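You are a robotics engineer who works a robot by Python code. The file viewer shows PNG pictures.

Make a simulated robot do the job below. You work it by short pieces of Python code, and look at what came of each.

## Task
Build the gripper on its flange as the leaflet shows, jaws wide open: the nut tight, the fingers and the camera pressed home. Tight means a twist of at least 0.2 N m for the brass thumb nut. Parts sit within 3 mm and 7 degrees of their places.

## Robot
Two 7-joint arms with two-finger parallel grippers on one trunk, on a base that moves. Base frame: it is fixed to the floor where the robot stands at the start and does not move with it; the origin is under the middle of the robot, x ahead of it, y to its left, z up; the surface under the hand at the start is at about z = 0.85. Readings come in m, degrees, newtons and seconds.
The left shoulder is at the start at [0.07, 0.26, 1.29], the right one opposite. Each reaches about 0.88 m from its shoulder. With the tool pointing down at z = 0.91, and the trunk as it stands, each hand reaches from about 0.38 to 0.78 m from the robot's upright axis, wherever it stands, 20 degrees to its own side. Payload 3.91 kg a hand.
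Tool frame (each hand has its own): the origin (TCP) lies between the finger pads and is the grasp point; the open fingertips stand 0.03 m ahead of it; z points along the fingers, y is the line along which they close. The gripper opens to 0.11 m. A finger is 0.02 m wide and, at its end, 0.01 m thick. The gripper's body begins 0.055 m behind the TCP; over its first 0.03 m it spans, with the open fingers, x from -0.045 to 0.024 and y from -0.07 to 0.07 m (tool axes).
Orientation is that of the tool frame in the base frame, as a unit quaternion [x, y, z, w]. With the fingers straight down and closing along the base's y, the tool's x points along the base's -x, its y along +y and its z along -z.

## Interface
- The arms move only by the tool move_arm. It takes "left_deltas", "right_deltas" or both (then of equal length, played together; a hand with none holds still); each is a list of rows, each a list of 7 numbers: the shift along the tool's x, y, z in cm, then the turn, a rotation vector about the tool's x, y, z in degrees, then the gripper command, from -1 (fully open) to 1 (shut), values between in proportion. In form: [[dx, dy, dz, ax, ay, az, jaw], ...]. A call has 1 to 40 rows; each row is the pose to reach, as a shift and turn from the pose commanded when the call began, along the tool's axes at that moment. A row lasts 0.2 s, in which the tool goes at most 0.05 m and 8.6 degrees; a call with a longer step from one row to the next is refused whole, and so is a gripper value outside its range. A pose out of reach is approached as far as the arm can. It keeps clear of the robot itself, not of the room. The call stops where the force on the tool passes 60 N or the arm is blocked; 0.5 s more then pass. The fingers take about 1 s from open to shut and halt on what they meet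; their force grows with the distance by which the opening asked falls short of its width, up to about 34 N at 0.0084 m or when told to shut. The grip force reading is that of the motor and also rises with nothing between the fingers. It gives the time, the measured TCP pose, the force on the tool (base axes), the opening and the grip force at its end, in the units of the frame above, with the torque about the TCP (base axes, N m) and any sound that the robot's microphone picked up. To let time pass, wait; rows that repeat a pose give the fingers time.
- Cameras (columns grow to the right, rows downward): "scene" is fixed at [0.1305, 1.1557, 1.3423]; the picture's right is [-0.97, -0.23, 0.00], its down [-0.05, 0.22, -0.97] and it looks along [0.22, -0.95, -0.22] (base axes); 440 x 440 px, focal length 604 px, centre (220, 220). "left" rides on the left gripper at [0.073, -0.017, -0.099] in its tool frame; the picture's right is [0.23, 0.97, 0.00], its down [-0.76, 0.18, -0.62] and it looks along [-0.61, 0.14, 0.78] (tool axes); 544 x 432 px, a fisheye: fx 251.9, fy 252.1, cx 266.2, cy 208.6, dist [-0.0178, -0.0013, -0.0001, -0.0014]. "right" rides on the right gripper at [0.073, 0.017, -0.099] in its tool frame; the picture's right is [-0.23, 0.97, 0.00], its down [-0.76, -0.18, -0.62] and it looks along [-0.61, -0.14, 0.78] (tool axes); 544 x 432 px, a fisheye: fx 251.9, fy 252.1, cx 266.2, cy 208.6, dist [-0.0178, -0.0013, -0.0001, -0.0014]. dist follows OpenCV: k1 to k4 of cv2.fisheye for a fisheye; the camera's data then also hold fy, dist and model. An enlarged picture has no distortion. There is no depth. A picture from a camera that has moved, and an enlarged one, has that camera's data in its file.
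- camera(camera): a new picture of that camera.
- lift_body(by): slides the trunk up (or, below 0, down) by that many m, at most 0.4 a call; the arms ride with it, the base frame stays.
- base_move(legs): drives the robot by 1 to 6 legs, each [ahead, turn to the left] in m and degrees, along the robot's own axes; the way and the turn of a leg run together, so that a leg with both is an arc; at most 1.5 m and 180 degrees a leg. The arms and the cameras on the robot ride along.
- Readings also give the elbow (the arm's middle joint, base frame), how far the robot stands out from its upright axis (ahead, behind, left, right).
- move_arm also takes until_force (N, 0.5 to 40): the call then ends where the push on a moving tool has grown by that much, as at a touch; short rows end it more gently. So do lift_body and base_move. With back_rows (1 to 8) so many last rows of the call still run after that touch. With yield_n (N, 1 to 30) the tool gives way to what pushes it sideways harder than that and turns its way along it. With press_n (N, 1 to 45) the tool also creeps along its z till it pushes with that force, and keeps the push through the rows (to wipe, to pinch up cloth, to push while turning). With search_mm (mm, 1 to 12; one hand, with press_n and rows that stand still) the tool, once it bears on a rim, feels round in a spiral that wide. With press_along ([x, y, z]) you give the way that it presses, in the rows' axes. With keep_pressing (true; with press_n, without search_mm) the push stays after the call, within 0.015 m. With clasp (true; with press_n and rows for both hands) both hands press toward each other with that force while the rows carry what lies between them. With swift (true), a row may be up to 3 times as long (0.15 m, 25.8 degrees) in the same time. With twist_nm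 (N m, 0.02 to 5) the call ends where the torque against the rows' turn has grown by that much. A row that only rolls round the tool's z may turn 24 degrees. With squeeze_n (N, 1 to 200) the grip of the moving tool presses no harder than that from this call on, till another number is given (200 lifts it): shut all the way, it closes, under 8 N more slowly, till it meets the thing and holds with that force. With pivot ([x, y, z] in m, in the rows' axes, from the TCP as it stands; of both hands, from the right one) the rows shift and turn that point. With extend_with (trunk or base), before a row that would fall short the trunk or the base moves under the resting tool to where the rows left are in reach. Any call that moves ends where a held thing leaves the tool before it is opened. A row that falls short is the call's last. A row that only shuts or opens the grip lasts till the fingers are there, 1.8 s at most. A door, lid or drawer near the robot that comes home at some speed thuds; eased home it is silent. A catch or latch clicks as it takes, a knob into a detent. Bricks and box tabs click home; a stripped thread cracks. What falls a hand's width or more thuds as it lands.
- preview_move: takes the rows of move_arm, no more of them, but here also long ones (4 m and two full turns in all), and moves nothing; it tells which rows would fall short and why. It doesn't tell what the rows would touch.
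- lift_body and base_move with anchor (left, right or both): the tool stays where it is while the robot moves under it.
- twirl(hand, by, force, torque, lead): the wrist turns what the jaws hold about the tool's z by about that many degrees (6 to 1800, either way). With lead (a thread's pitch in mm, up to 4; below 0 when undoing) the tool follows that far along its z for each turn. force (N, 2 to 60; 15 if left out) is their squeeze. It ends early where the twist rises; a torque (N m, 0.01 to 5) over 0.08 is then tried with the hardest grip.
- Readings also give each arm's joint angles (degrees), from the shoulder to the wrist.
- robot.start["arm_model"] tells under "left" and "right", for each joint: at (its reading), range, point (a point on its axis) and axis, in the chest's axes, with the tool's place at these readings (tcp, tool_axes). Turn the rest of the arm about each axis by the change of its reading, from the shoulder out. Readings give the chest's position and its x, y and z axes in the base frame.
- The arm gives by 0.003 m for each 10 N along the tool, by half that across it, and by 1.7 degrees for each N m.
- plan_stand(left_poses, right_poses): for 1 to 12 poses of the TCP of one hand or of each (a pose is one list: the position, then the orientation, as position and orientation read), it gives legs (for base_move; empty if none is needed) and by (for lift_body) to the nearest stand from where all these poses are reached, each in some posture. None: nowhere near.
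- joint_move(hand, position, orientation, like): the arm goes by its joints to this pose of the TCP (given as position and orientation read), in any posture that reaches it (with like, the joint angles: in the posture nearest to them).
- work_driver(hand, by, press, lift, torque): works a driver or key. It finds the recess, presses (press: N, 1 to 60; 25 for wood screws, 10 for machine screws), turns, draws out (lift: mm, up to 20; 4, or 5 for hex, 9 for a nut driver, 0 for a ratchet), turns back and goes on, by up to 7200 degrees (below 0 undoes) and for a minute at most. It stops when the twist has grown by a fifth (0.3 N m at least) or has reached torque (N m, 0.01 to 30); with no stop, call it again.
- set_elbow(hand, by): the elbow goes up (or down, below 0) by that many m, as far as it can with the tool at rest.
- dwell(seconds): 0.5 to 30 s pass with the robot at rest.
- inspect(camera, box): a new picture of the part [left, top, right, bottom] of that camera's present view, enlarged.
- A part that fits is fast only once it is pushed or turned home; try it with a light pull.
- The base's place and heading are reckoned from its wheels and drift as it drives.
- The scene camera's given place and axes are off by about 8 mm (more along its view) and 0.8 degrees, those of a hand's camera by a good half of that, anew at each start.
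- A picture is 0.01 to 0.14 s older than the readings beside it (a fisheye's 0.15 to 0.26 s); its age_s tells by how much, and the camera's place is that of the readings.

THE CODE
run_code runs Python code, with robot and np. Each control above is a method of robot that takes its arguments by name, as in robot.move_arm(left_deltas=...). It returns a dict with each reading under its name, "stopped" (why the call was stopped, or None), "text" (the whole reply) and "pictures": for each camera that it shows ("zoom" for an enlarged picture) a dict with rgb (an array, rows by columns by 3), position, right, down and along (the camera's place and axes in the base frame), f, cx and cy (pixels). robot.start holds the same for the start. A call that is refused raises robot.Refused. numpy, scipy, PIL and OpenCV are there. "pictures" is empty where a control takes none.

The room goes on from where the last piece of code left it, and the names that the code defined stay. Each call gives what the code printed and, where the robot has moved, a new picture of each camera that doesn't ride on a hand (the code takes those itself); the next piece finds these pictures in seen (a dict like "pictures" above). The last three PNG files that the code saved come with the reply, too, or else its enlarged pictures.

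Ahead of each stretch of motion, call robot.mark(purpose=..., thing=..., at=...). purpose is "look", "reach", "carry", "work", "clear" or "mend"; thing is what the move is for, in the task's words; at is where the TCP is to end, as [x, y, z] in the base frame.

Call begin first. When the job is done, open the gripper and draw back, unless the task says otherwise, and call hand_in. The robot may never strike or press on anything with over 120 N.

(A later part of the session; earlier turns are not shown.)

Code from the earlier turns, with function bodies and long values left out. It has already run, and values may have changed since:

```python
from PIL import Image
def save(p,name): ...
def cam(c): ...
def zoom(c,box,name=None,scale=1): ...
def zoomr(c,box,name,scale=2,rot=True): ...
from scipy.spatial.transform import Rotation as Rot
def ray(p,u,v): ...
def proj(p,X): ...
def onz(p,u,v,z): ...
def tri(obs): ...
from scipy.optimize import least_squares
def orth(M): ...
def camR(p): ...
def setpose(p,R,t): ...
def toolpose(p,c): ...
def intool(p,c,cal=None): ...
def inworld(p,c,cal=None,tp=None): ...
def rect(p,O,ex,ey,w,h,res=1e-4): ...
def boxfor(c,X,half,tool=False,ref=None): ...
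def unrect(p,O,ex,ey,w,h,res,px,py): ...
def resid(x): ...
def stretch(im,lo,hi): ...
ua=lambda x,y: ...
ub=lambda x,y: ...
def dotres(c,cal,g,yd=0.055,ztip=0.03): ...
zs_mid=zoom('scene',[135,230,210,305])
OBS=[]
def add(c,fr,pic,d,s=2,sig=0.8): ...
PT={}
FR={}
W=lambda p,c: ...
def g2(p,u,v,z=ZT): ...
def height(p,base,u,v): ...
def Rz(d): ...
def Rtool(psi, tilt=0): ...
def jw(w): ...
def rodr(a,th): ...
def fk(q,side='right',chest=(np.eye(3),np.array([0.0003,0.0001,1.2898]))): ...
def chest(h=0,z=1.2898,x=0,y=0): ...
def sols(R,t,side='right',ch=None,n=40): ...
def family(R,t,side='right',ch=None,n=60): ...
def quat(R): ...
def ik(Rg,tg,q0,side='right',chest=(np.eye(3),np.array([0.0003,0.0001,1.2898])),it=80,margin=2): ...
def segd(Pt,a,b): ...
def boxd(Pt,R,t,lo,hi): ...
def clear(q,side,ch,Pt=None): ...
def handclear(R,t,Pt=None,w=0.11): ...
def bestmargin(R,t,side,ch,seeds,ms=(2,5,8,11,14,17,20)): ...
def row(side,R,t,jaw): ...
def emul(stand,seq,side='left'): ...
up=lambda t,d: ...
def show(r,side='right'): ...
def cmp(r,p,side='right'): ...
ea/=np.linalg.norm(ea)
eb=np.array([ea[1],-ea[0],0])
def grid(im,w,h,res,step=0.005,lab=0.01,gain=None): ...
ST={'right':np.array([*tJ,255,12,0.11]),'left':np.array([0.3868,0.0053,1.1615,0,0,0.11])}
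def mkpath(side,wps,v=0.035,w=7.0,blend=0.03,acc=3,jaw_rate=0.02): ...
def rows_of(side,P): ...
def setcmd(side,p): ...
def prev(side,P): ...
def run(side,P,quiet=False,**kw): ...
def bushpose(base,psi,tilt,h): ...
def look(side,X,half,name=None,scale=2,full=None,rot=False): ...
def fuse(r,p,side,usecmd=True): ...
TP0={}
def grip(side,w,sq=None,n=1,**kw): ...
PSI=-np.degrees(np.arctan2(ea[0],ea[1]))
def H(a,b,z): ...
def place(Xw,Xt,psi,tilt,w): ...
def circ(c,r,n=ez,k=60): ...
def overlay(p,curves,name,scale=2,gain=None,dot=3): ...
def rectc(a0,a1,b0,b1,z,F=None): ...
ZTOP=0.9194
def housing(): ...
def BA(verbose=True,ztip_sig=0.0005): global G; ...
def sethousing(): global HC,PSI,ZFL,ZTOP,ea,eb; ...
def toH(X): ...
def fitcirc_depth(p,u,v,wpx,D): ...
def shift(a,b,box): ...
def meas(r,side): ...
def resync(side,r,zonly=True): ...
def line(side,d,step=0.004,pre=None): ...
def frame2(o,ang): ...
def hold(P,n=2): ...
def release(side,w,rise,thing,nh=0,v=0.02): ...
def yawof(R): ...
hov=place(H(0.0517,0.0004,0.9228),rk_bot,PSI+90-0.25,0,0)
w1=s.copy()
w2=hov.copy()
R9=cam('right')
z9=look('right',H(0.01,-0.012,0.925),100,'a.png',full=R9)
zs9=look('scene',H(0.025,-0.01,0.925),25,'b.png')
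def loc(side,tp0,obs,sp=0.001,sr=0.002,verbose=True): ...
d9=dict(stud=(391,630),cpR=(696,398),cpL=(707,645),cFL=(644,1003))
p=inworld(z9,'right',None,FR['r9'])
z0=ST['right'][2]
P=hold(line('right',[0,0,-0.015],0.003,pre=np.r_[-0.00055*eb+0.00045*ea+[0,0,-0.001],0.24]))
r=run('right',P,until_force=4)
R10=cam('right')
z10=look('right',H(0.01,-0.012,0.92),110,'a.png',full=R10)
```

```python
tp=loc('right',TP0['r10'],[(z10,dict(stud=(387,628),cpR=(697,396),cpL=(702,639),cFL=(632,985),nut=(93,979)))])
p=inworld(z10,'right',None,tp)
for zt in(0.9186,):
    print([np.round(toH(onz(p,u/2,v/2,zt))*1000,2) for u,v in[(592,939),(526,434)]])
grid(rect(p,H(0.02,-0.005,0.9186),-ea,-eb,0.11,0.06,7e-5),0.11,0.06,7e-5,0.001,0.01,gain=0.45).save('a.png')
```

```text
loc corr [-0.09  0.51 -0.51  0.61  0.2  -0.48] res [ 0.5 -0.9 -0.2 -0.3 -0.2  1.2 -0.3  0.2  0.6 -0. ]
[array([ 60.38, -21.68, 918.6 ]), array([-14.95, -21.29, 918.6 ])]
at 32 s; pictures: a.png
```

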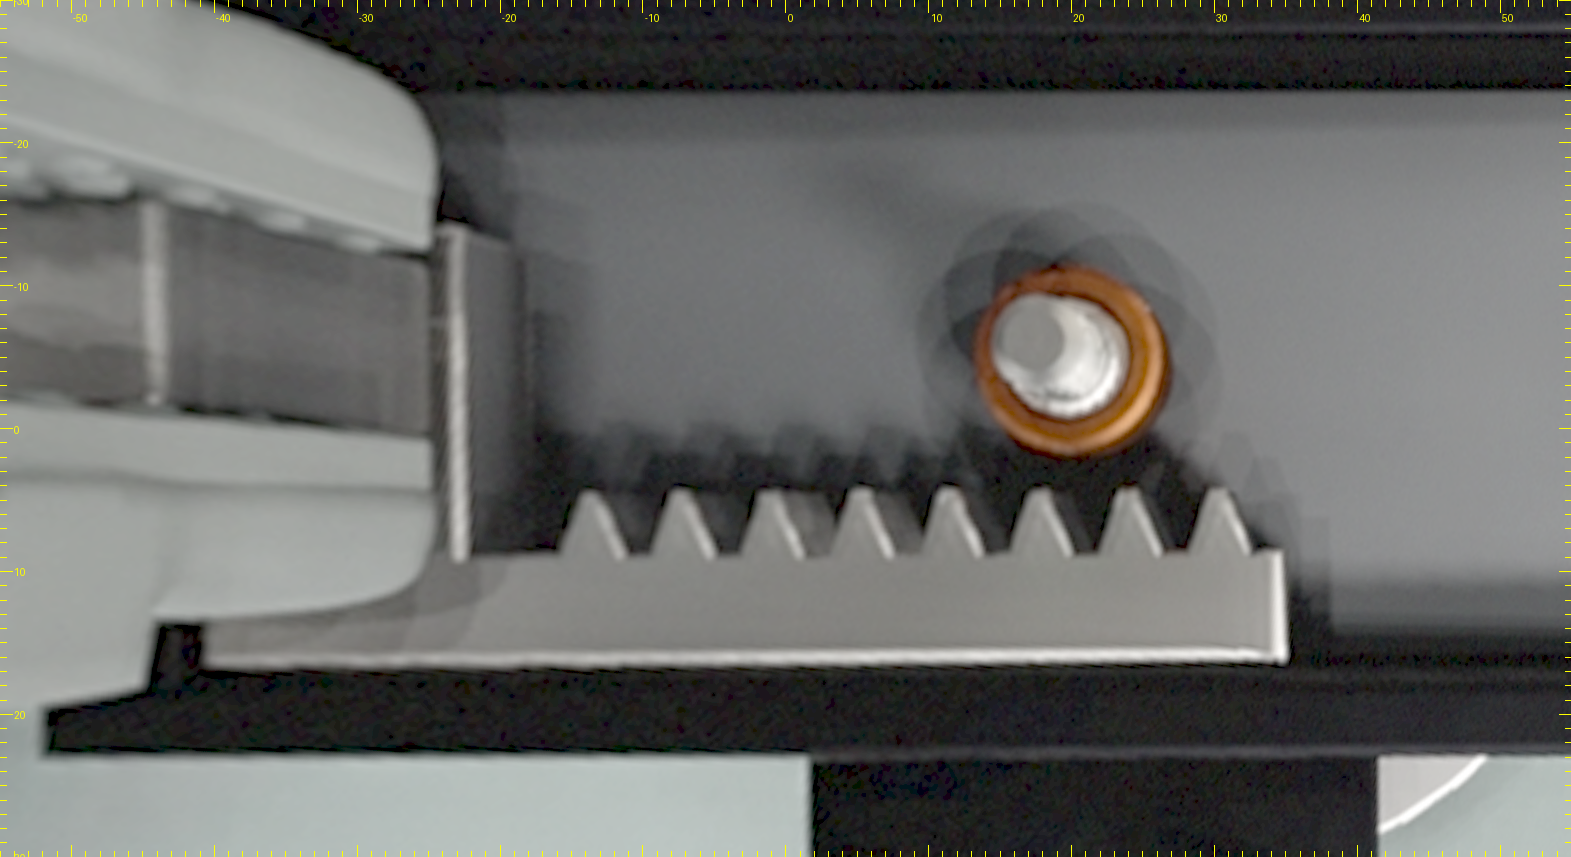

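```python
s=ST['right'].copy(); s[:3]+=0.0007*ea; s[3]-=0.35; s[2]-=0.0002
r=run('right',np.array([s,s]))
r=release('right',0.024,0.036,'rack')
ang2=-44.7; F2=frame2(PT['r2p'],ang2)
hv=np.r_[PT['r2p'][:2],0.935,ang2+90,0,0.032]
s=ST['right'].copy()
P=hold(mkpath('right',[np.r_[s[:2]+0.25*(hv[:2]-s[:2])-0.02*eb[:2],1.005,s[3]-5,0,0.032],np.r_[hv[:2],0.985,hv[3],0,0.032],hv],blend=[0.05,0.04],v=0.04))
print(len(P),prev('right',P),min(handclear(Rtool(p[3],p[4]),p[:3],w=0.03) for p in P))
zl=look('left',H(0,0,0.92),40,'a.png'); zs=look('scene',H(0.02,0,0.925),25,'b.png')
```

```text
stopped: None | clock 32.3
  position [0.4859, -0.2202, 0.9548];  orientation [-0.539, 0.843, 0.0, 0.002];  contact_force [0.5, -0.4, -1.2];  ft_torque [-0.05, 0.03, 0.0];  gripper_width 0.0116;  finger_force 27.0;  joint angles [97.9, 28.8, -118.7, 108.6, -64.1, -1.2, 102.5];
  chest [0.0005, 0.0002, 1.2906]
  extra {"right joints allow a turn about the tool's z of": [70.0, -280.0]}
stopped: None | clock 33.9
  position [0.4854, -0.2213, 0.9904];  orientation [-0.539, 0.842, 0.0, 0.002];  contact_force [0.6, 0.0, 0.2];  ft_torque [0.01, 0.01, -0.01];  gripper_width 0.0241;  finger_force 0.0;  joint angles [101.7, 29.7, -116.7, 110.9, -66.9, 2.2, 104.1];
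  chest [0.0003, 0.0004, 1.2905]
  extra {"right joints allow a turn about the tool's z of": [70.0, -280.0]}
18 every row is in reach 0.060173411580808654
at 34 s; pictures: scene, a.png, b.png
```

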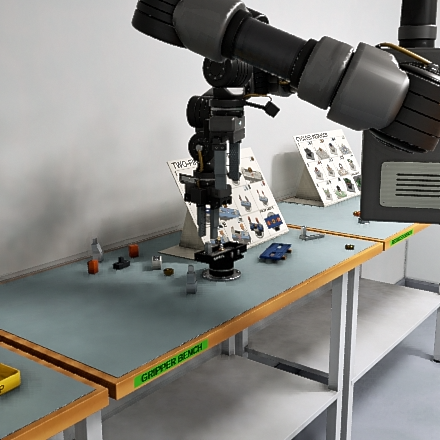

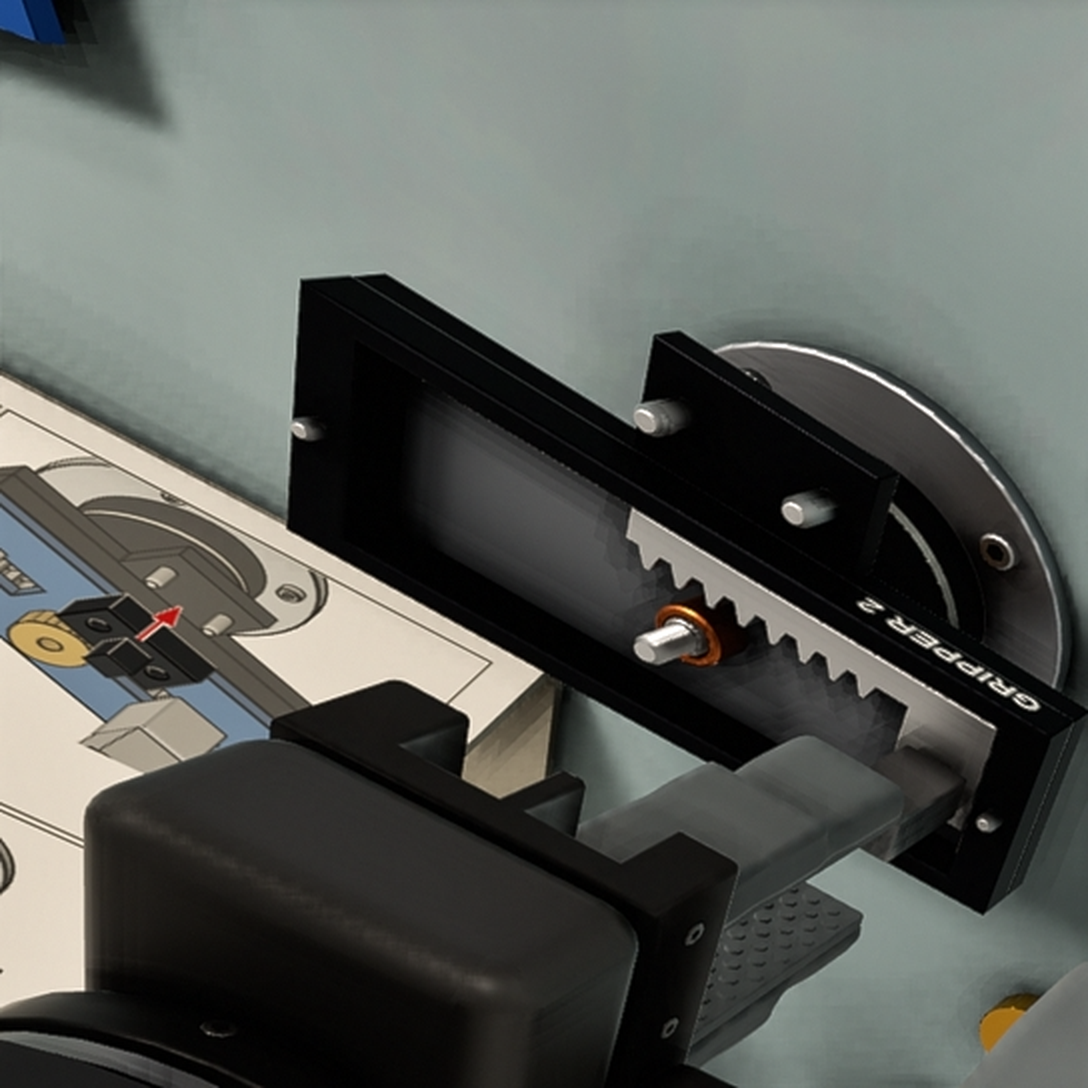

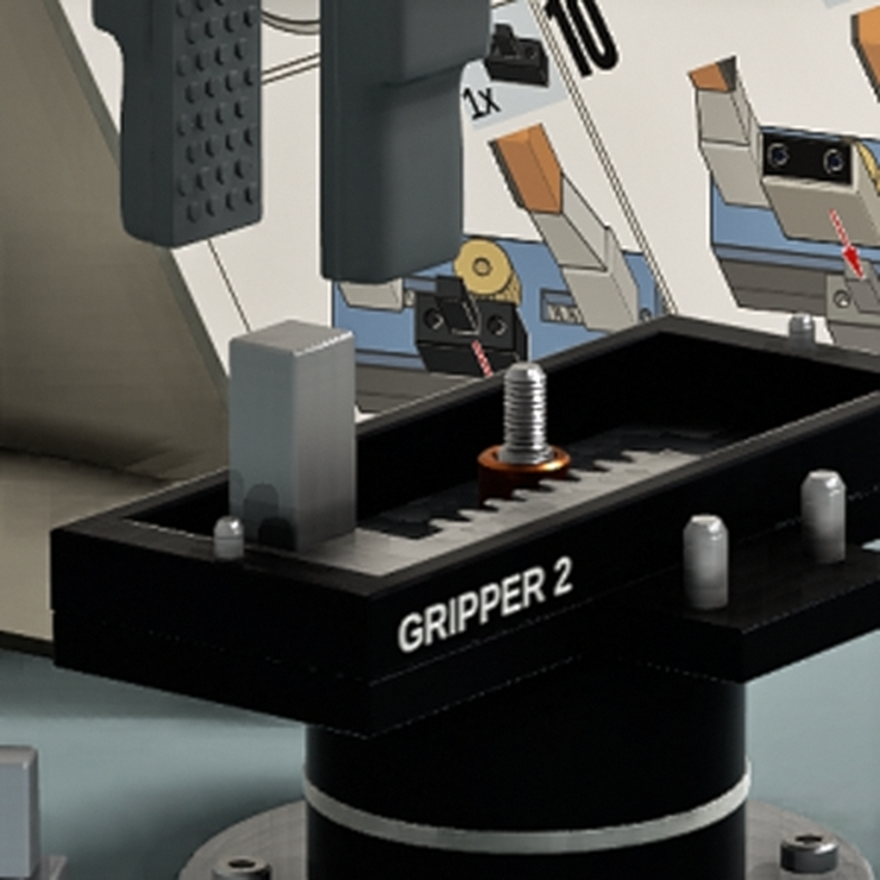

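```python
R11=cam('right'); TP0['r11']=fuse(r,R11,'right')
robot.mark(purpose='reach',thing='second rack',at=[float(hv[0]),float(hv[1]),0.896])
r=run('right',P)
R12=cam('right'); cmp(r,R12); TP0['r12']=fuse(r,R12,'right'); save(R12,'a.png')
z12=look('right',F2(-0.025,-0.008,0.868),75,'b.png',full=R12)
z12p=look('right',PT['pinion'],45,'c.png',full=R12)
```

```text
stopped: None | clock 37.8
  position [0.2963, -0.67, 0.9322];  orientation [-0.386, 0.922, 0.002, 0.003];  contact_force [0.2, -0.2, 0.3];  ft_torque [0.01, 0.03, 0.03];  gripper_width 0.0325;  finger_force 0.1;  joint angles [103.4, 93.3, -122.6, 91.9, -70.6, -1.1, 43.1];
  chest [-0.0003, -0.0013, 1.2921]
  extra {'left_mean force': [-0.03, -0.29, -0.06], 'right_mean force': [0.3, 0.11, -0.77], "right joints allow a turn about the tool's z of": [130.0, -210.0]}
read dt mm [-0.41  0.76 -2.8 ] dR deg [ 0.34 -0.23  0.13]
pic dt mm [ 0.54 -2.96 -2.34] dR deg [ 0.31 -0.31  0.07]
fk dt mm [ 0.11 -1.6  -2.7 ] dR deg [ 0.28 -0.22  0.17]
at 38 s; pictures: scene, a.png, b.png, c.png
```

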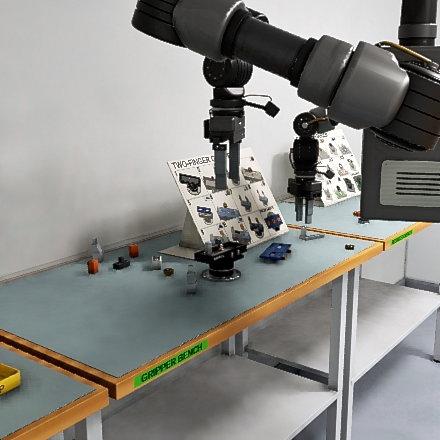

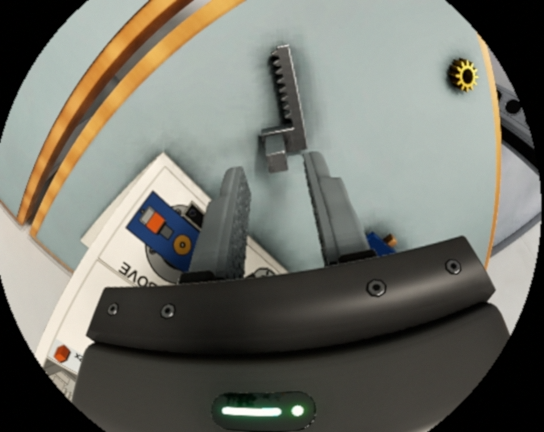

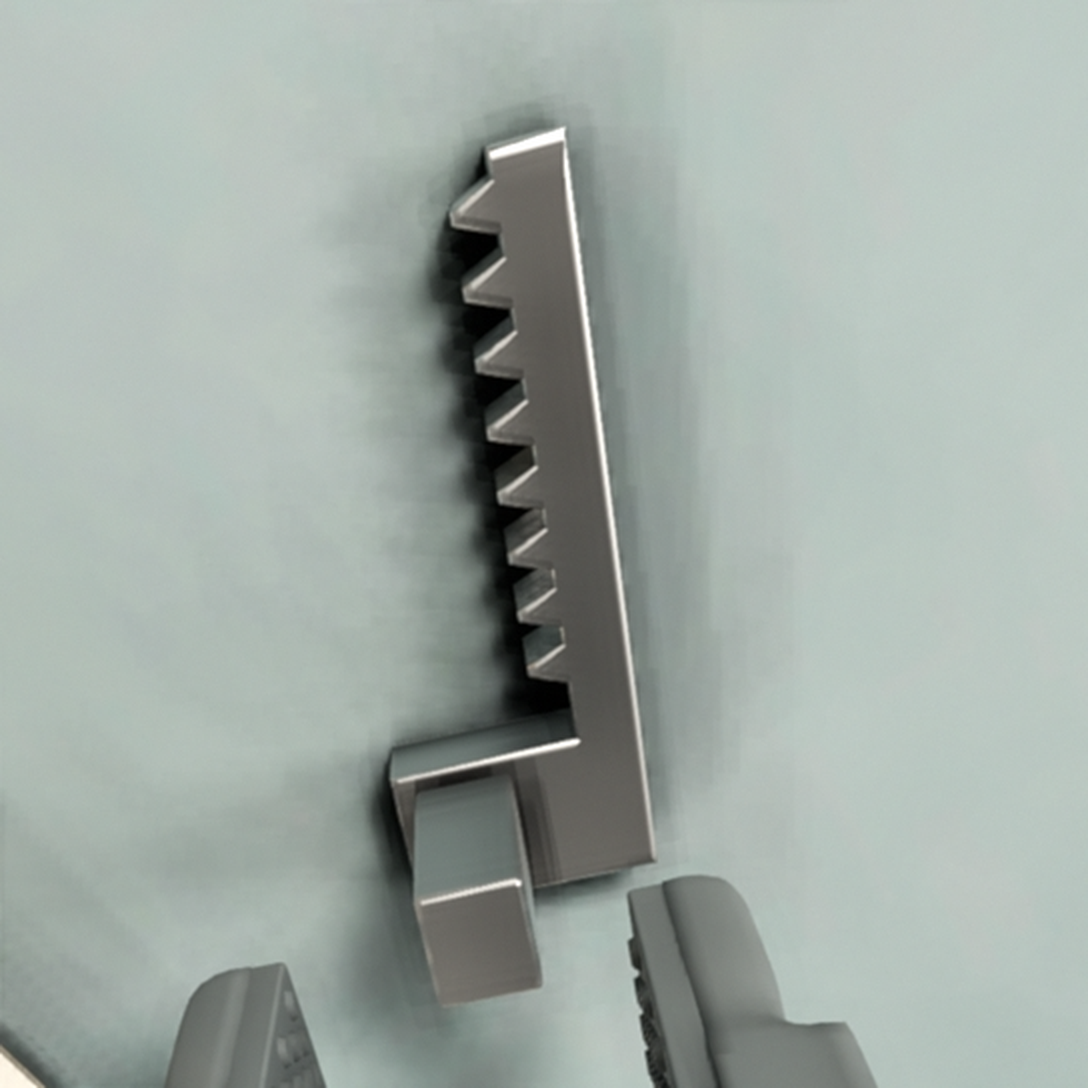

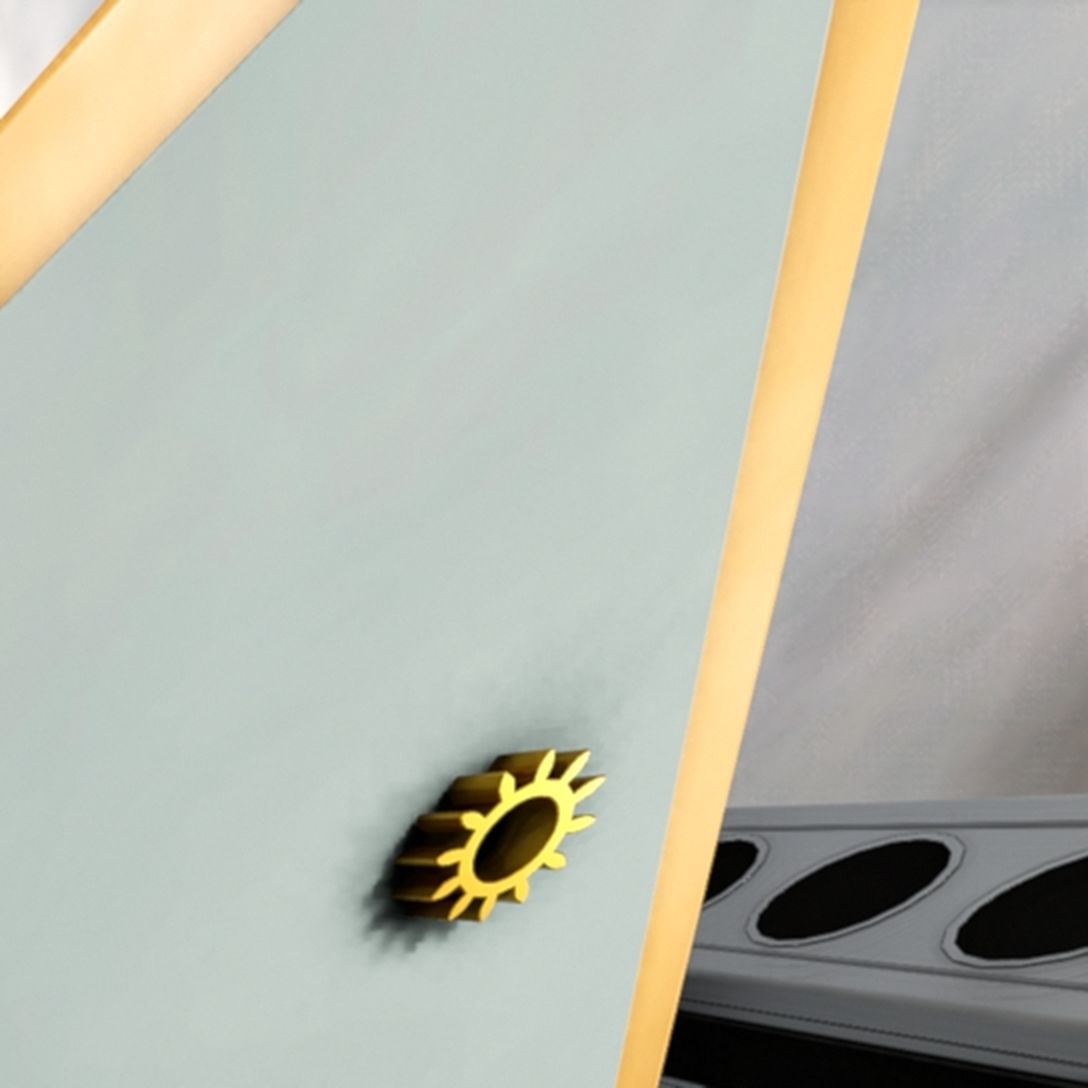

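```python
TP0['r12']=fuse(r,R12,'right',False); Rt,tt=TP0['r12']; p=inworld(z12,'right',None,TP0['r12'])
A_=onz(p,657/2,861/2,0.8606);B_=onz(p,566/2,127/2,0.8606); d=A_-B_; ang=np.degrees(np.arctan2(-d[0],d[1]))
pc=onz(p,480/2,942/2,0.8899); print(pc,ang,np.linalg.norm(d),yawof(Rt),tt, onz(inworld(z12p,'right',None,TP0['r12']),517/2,839/2,0.8611),PT['pinion'])
g=ST['right'].copy(); g[:2]+=(pc-tt)[:2]; g[2]+=0.896-tt[2]; g[3]+=ang+90-yawof(Rt); g[5]=0.024
print(g-ST['right'])
r=run('right',mkpath('right',[g],v=0.014,acc=2),quiet=True)
r=grip('right',0.0,30,n=2)
R13=cam('right'); cmp(r,R13); TP0['r13']=fuse(r,R13,'right',False)
z13=look('right',F2(-0.025,-0.008,0.865),105,'b.png',full=R13)
```

```text
[ 0.2954 -0.6716  0.8899] -45.08842243318928 0.07504531495408741 45.42401698586591 [ 0.2968 -0.672   0.9324] [ 0.1543 -0.5846  0.8611] [ 0.1549 -0.584   0.8612]
[-0.0014  0.0005 -0.0364 -0.5124  0.     -0.008 ]
stopped: None | clock 40.1
  position [0.2961, -0.6711, 0.8961];  orientation [-0.382, 0.924, -0.002, 0.001];  contact_force [0.7, 0.5, 1.3];  ft_torque [0.02, 0.02, 0.01];  gripper_width 0.0115;  finger_force 28.1;  joint angles [97.9, 90.7, -127.1, 90.4, -60.6, -0.4, 44.7];
  chest [-0.0005, -0.0011, 1.2921]
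  extra {'left_mean force': [0.06, -0.1, -0.01], 'right_mean force': [0.05, -0.14, 0.12], "right joints allow a turn about the tool's z of": [120.0, -210.0]}
read dt mm [ 0.75 -0.82 -2.55] dR deg [-0.17 -0.19  0.13]
pic dt mm [ 0.28 -1.25 -2.57] dR deg [-0.08 -0.3   0.28]
fk dt mm [-0.27 -1.17 -3.12] dR deg [-0.12 -0.21  0.17]
at 40 s; pictures: scene, b.png
```

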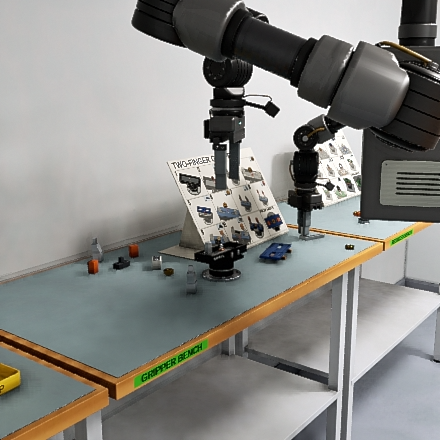

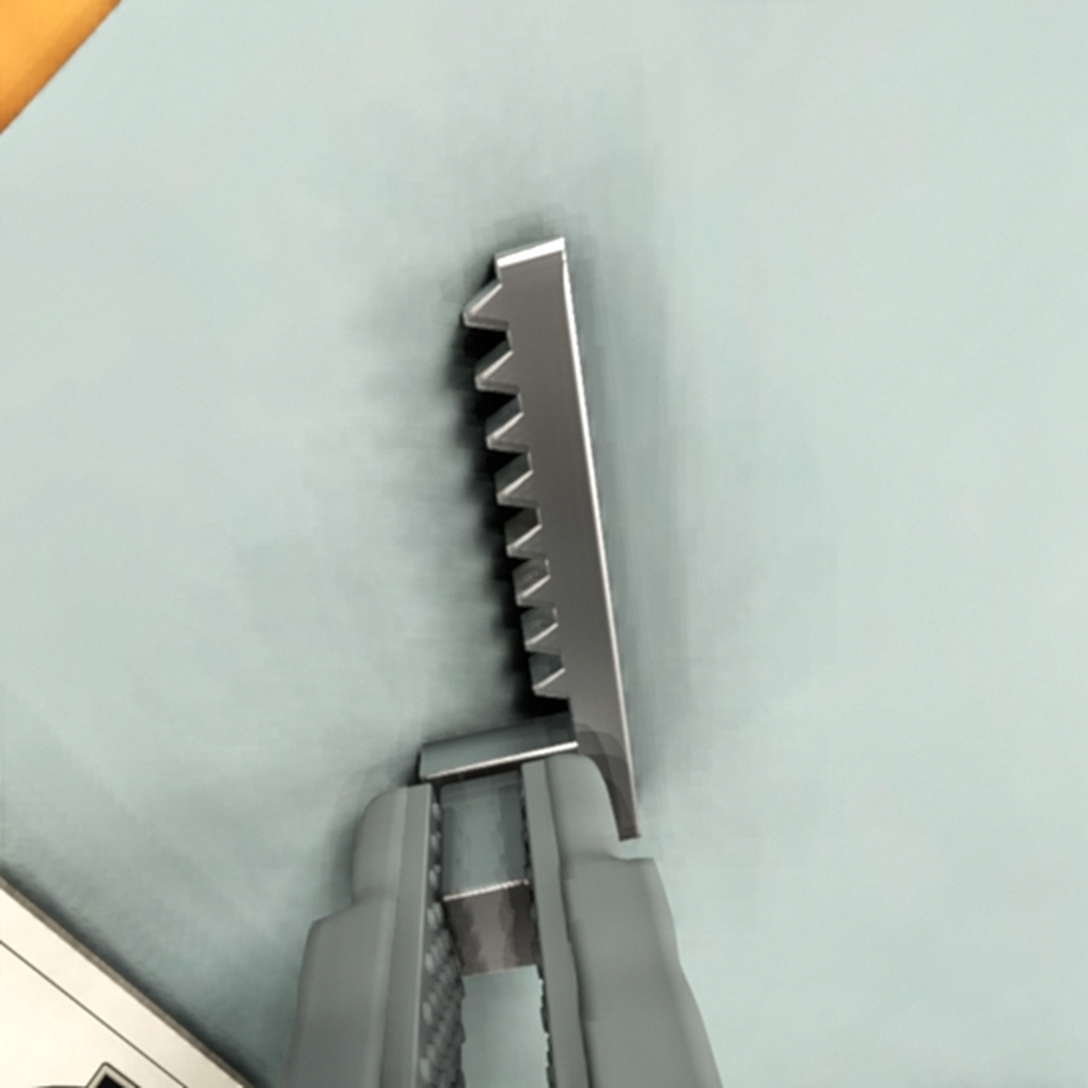

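```python
Rt,tt=TP0['r13']; p=inworld(z13,'right',None,TP0['r13'])
for n,(u,v) in dict(a=(639,837),b=(564,237),c=(495,256),d=(578,746),e=(420,779)).items(): print(n,Rt.T@(onz(p,u/2,v/2,0.8606)-tt)*1000)
s=ST['right'].copy(); s[2]-=0.002; s[1]-=0.0003; setcmd('right',s)
rk_bot=np.array([-0.0008,0,tt[2]-0.8504])
hov=place(H(-0.0523,0.0,0.9232),rk_bot,PSI+270,0,0)
w1=s.copy(); w1[2]=0.98; w1[3]+=8
w2=hov.copy(); w2[2]=1.0; w2[3]-=3
wm=(w1+w2)/2; wm[:3]-=0.03*eb; wm[2]=1.005
P=hold(mkpath('right',[w1,wm,w2,hov],blend=[0.04,0.1,0.02],v=0.026,w=8.2,acc=4))
for q in P[-10:]: 
    Rq=Rtool(q[3]); print(np.round(toH(q[:3]+Rq@[0,0,rk_bot[2]])*1000),np.round(toH(q[:3]+Rq@[0.067,0.01,rk_bot[2]])*1000))
print(len(P),prev('right',P),min(handclear(Rtool(p[3],p[4]),p[:3],w=0.012) for p in P))
```

```text
a [-8.9707 21.58   35.1239]
b [66.1192 21.8261 35.0192]
c [66.1805 14.4246 35.0517]
d [ 8.0558 14.7198 35.1306]
e [ 7.9673 -8.6383 35.2335]
[-123.   -9.  956.] [-76.  40. 956.]
[-106.   -7.  956.] [-53.  35. 956.]
[-90.  -5. 956.] [-31.  30. 956.]
[-73.  -3. 955.] [-10.  23. 955.]
[-59.  -1. 952.] [  7.  17. 952.]
[-52.  -0. 940.] [ 15.  12. 940.]
[-52.  -0. 929.] [ 15.  11. 929.]
[-52.  -0. 923.] [ 15.  10. 923.]
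[-52.  -0. 923.] [ 15.  10. 923.]
[-52.  -0. 923.] [ 15.  10. 923.]
32 right hand would fall short: row 26, 27, 28, 29, 30, 31, 32 (row 26: joint 5, 7 at its end (1 is at the shoulder); short by 0.006 m and 114.0 degrees; another posture of the arm reaches the last pose; with extend_with the robot looks for a place from which the rows are in reach) 0.04676106117788969
at 40 s; pictures: scene
```

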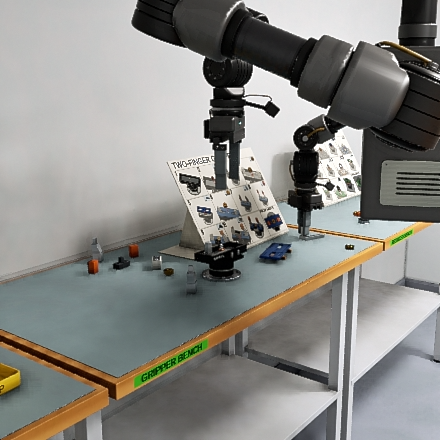

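```python
def rows_of(side,P):
    rows=[row(side,Rtool(p[3],p[4]),p[:3],float(np.clip(jw(p[5]),-1,1))) for p in P]; last=np.zeros(3)
    for r_ in rows:
        v=np.array(r_[3:6]); n=np.linalg.norm(v)
        if n>1e-6:
            v2=v-360*v/n
            if np.linalg.norm(v2-last)<np.linalg.norm(v-last): v=v2
        r_[3:6]=[float(x) for x in v]; last=v
    return rows
print(np.round(np.array(rows_of('right',P))[-9:],1)); print(prev('right',P))
```

```text
[[ -30.1   13.6  -10.5   -0.    -0.  -170.9    1. ]
 [ -31.8   14.   -10.4   -0.    -0.  -179.     1. ]
 [ -33.4   14.4  -10.4    0.     0.  -187.2    1. ]
 [ -34.8   14.7  -10.1    0.     0.  -194.4    1. ]
 [ -35.5   14.9   -8.9    0.     0.  -199.2    1. ]
 [ -35.5   14.9   -7.8    0.     0.  -200.3    1. ]
 [ -35.5   14.9   -7.2    0.     0.  -200.9    1. ]
 [ -35.5   14.9   -7.2    0.     0.  -200.9    1. ]
 [ -35.5   14.9   -7.2    0.     0.  -200.9    1. ]]
every row is in reach
at 40 s; pictures: scene
```

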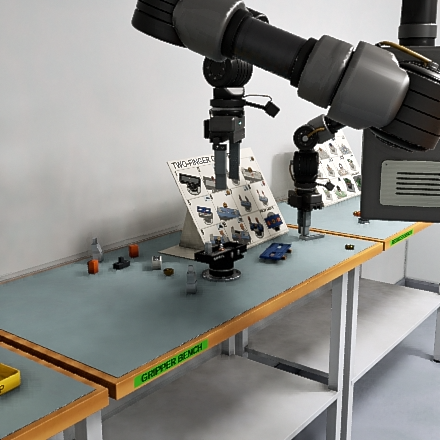

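```python
robot.mark(purpose='carry',thing='second rack',at=[float(x) for x in hov[:3]-[0,0,0.0145]])
r=run('right',P)
R14=cam('right'); cmp(r,R14); TP0['r14']=fuse(r,R14,'right',False); save(R14,'c.png')
z14=look('right',H(-0.012,-0.008,0.925),110,'a.png',full=R14)
zs14=look('scene',H(-0.01,0,0.925),25,'b.png')
```

```text
stopped: None | clock 47.6
  position [0.4423, -0.3158, 0.9699];  orientation [0.84, 0.543, 0.004, 0.001];  contact_force [-0.8, -0.6, -0.7];  ft_torque [0.03, 0.02, -0.02];  gripper_width 0.0115;  finger_force 28.4;  joint angles [98.4, 46.2, -116.6, 118.8, -68.8, -4.8, -85.3];
  chest [0.0009, -0.0001, 1.2935]
  extra {'left_mean force': [0.13, -0.02, -0.19], 'right_mean force': [0.34, -0.32, -1.35], "right joints allow a turn about the tool's z of": [260.0, -90.0]}
read dt mm [-0.11 -0.85  1.29] dR deg [ 0.15 -0.45  0.08]
pic dt mm [0.86 0.17 1.15] dR deg [ 0.33 -0.4   0.1 ]
fk dt mm [0.47 0.57 0.38] dR deg [ 0.26 -0.35 -0.01]
at 48 s; pictures: scene, c.png, a.png, b.png
```

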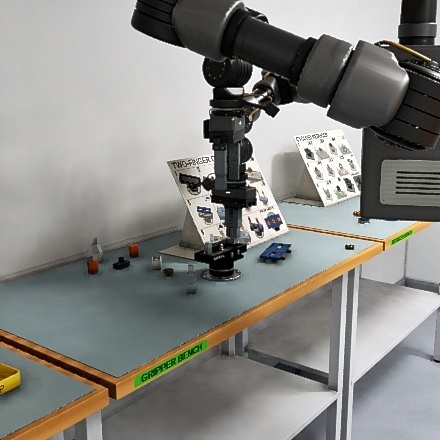

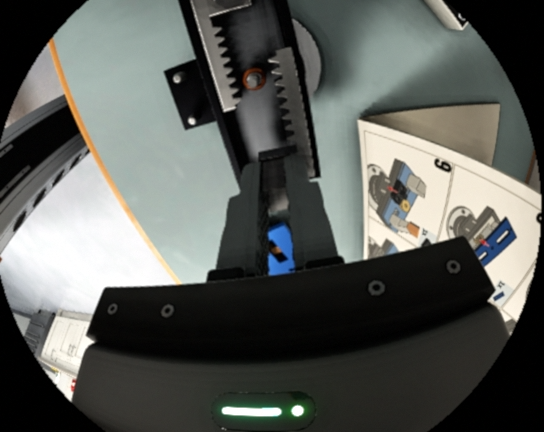

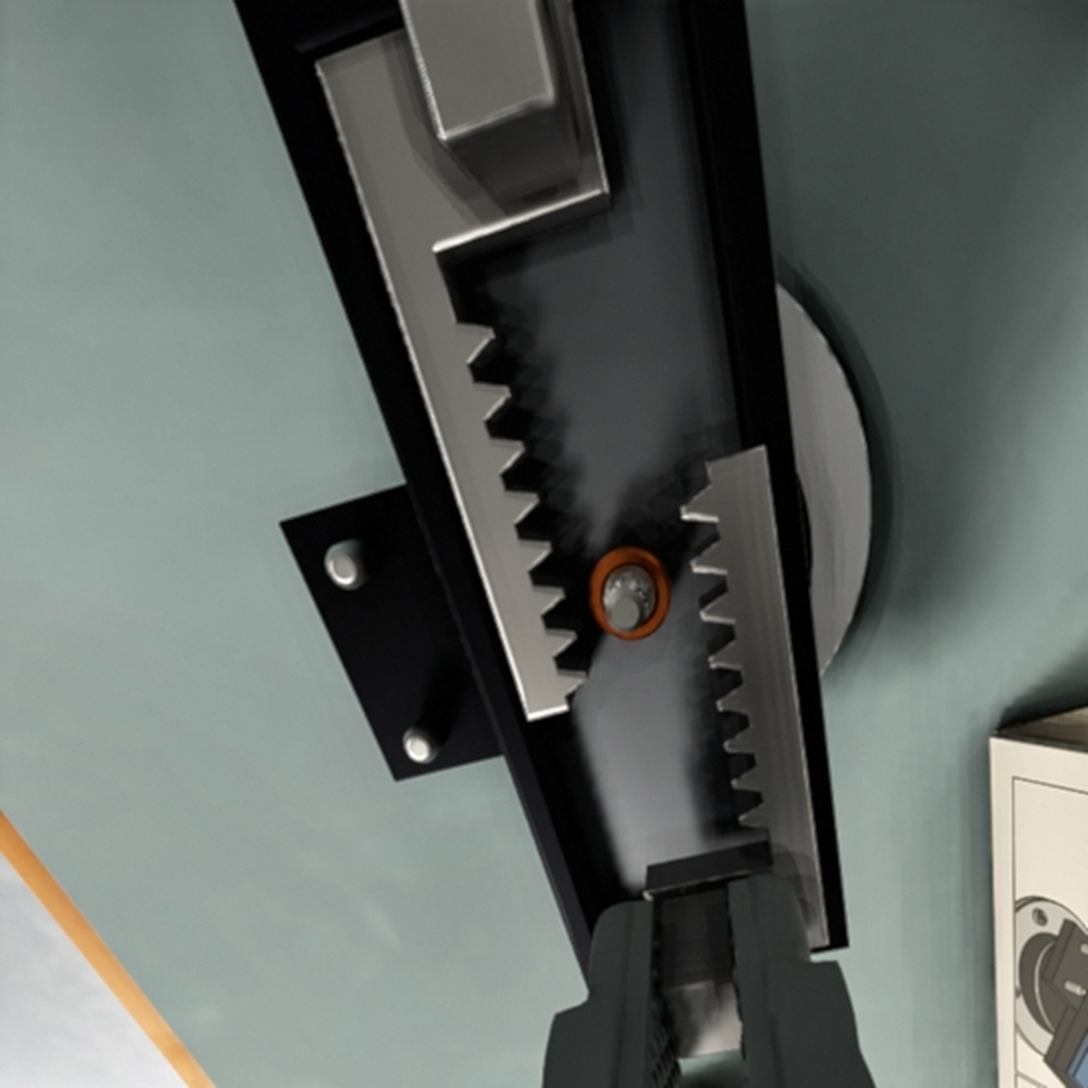

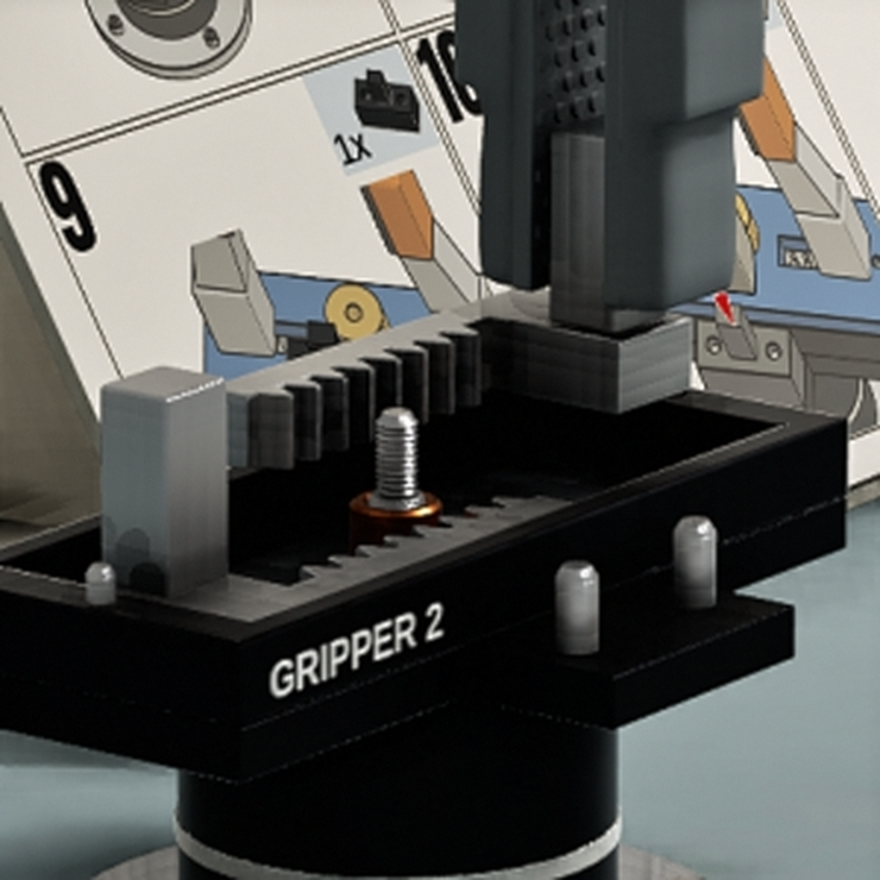

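```python
tp=loc('right',TP0['r14'],[(z14,dict(stud=(626,613),cpL=(341,567),cpR=(419,746),cBR=(849,946)))])
p=inworld(z14,'right',None,tp); ps=inworld(zs14,'scene')
X,e=tri([(p,644/2,895/2),(ps,618/2,340/2)]); print('foot inner corner',np.round(toH(X)*1000,2),e, 'z from tool',tp[1][2]-0.0352)
X2,e=tri([(p,706/2,463/2),(ps,248/2,394/2)]); print('tip root corner',np.round(toH(X2)*1000,2),e)
zt=(X[2]+X2[2])/2
print([np.round(toH(onz(p,u/2,v/2,zt))*1000,2) for u,v in[(829,945),(765,445)]])
print('rack1',[np.round(toH(onz(p,u/2,v/2,0.9186))*1000,2) for u,v in[(315,64),(528,720)]])
A=grid(rect(p,H(0.0,0,0.9186),-ea,-eb,0.15,0.06,1e-4),0.15,0.06,1e-4,0.001,0.01,gain=0.5)
B=grid(rect(p,H(0.0,0,zt),-ea,-eb,0.15,0.06,1e-4),0.15,0.06,1e-4,0.001,0.01,gain=0.5)
Image.fromarray(np.vstack([np.array(A),np.array(B)])).save('a.png')
```

```text
loc corr [-0.07 -0.36 -0.22 -0.26  0.22  0.3 ] res [-0.1 -0.7  0.8  0.2 -0.6  0.8 -0.1 -0.1]
foot inner corner [-42.88  -7.77 934.25] [np.float64(0.00045686686939537546), np.float64(0.00045686686939558195)] z from tool 0.9339833123924817
tip root corner [ 14.8   14.98 934.77] [np.float64(0.00025657910231988135), np.float64(0.00025657910231987815)]
[array([-60.57,  22.6 , 934.51]), array([ 14.75,  22.46, 934.51])]
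rack1 [array([ 60.85, -21.6 , 918.6 ]), array([-14.16, -21.87, 918.6 ])]
at 48 s; pictures: a.png
```

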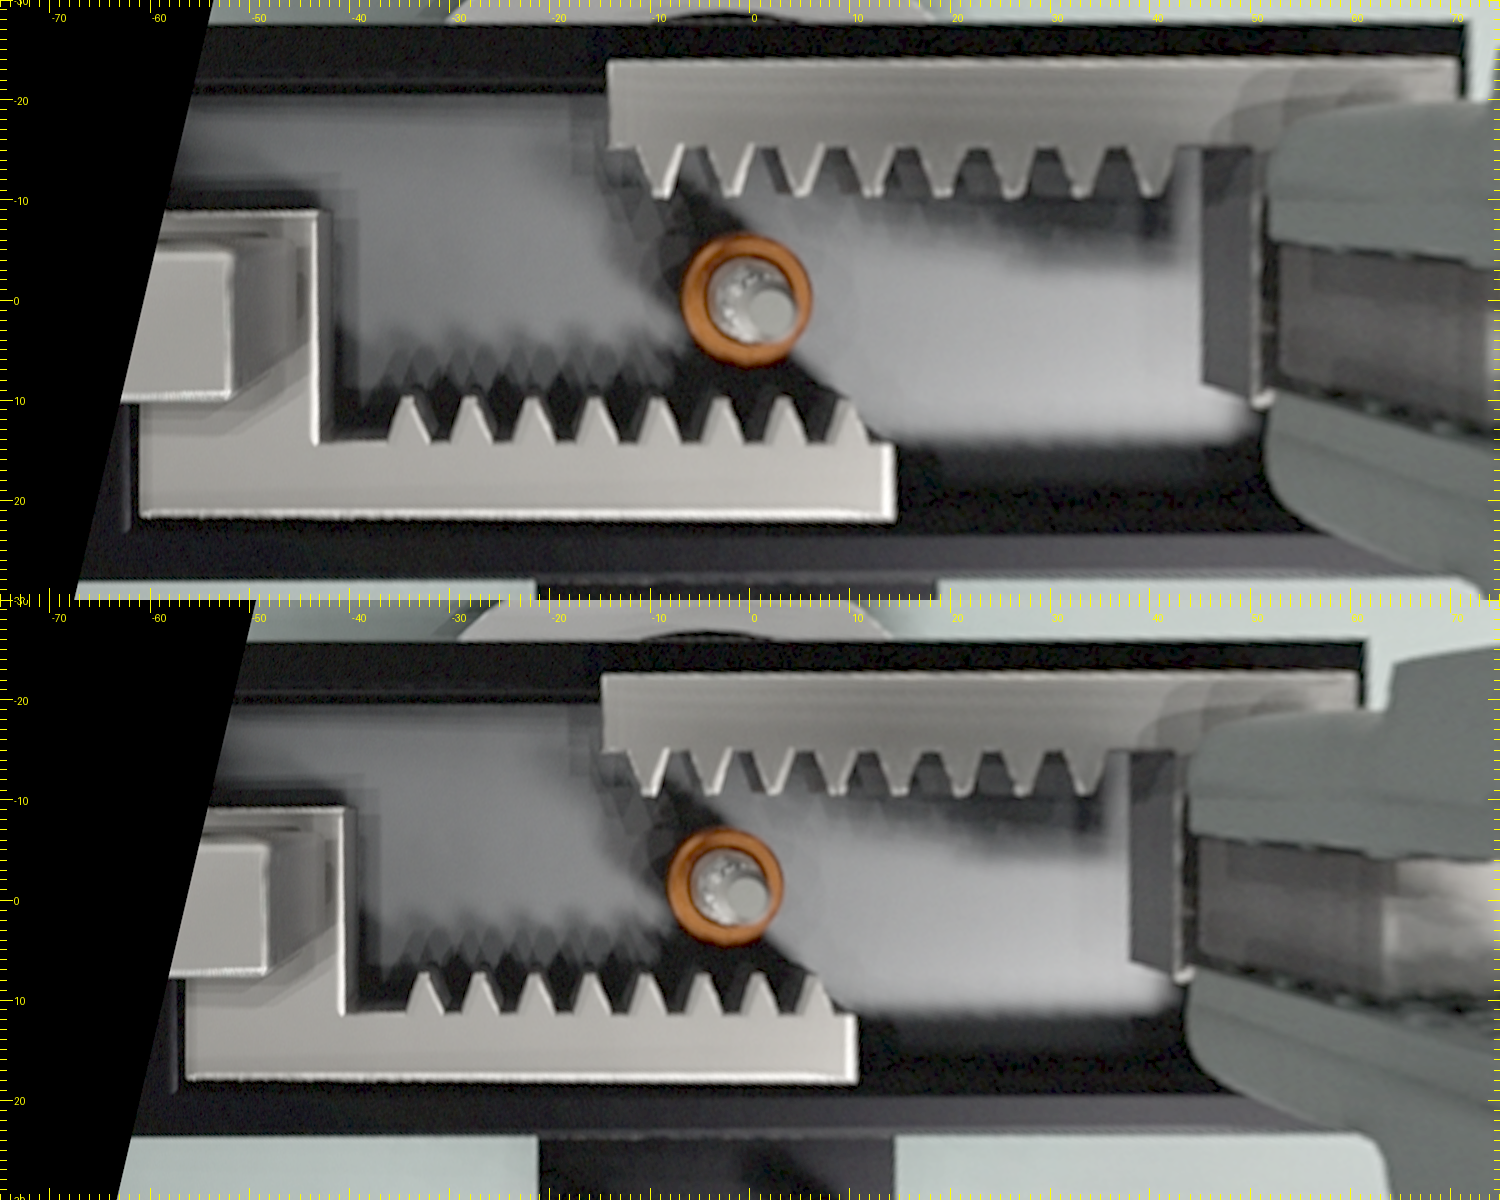

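```python
z0=meas(r,'right')[2]; print(z0-ST['right'][2])
P=line('right',[0,0,-0.0153],0.003,pre=np.r_[-0.00085*eb-0.00035*ea+[0,0,-0.001],0.05])
P=hold(P,1)
r=run('right',P,until_force=5)
print('went',(meas(r,'right')[2]-z0)*1000)
if r['stopped']: resync('right',r)
R15=cam('right'); cmp(r,R15); TP0['r15']=fuse(r,R15,'right',False)
z15=look('right',H(-0.012,-0.008,0.92),110,'a.png',full=R15)
zs15=look('scene',H(-0.01,0,0.925),25,'b.png')
```

```text
0.000687048727305406
STOPPED stopped in row 8 (right hand): the force on the tool changed by as much as was asked; the commanded pose now lies on the row's line, as far along as the tool got
stopped: stopped in row 8 (right hand): the force on the tool changed by as much as was asked; the commanded pose now lies on the row's line, as far along as the tool got | clock 49.8
  position [0.4419, -0.3143, 0.9551];  orientation [0.841, 0.542, 0.003, 0.0];  contact_force [-0.1, 0.1, 0.3];  ft_torque [0.02, 0.05, -0.01];  gripper_width 0.0115;  finger_force 28.5;  joint angles [96.3, 46.0, -117.0, 117.6, -67.6, -6.5, -86.2];
  chest [0.0005, -0.0002, 1.2935]
  extra {"right joints allow a turn about the tool's z of": [260.0, -80.0], 'stopped in row 8 (right hand)': "the force on the tool changed by as much as was asked; the commanded pose now lies on the row's line, as far along as the tool got"}
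went -15.157197277916424
read dt mm [0.41 0.62 0.66] dR deg [ 0.19 -0.29 -0.13]
pic dt mm [-0.84  0.63  0.81] dR deg [ 0.23 -0.27 -0.15]
fk dt mm [ 0.79 -0.22 -0.78] dR deg [ 0.24 -0.37 -0.23]
at 50 s; pictures: scene, a.png, b.png
```

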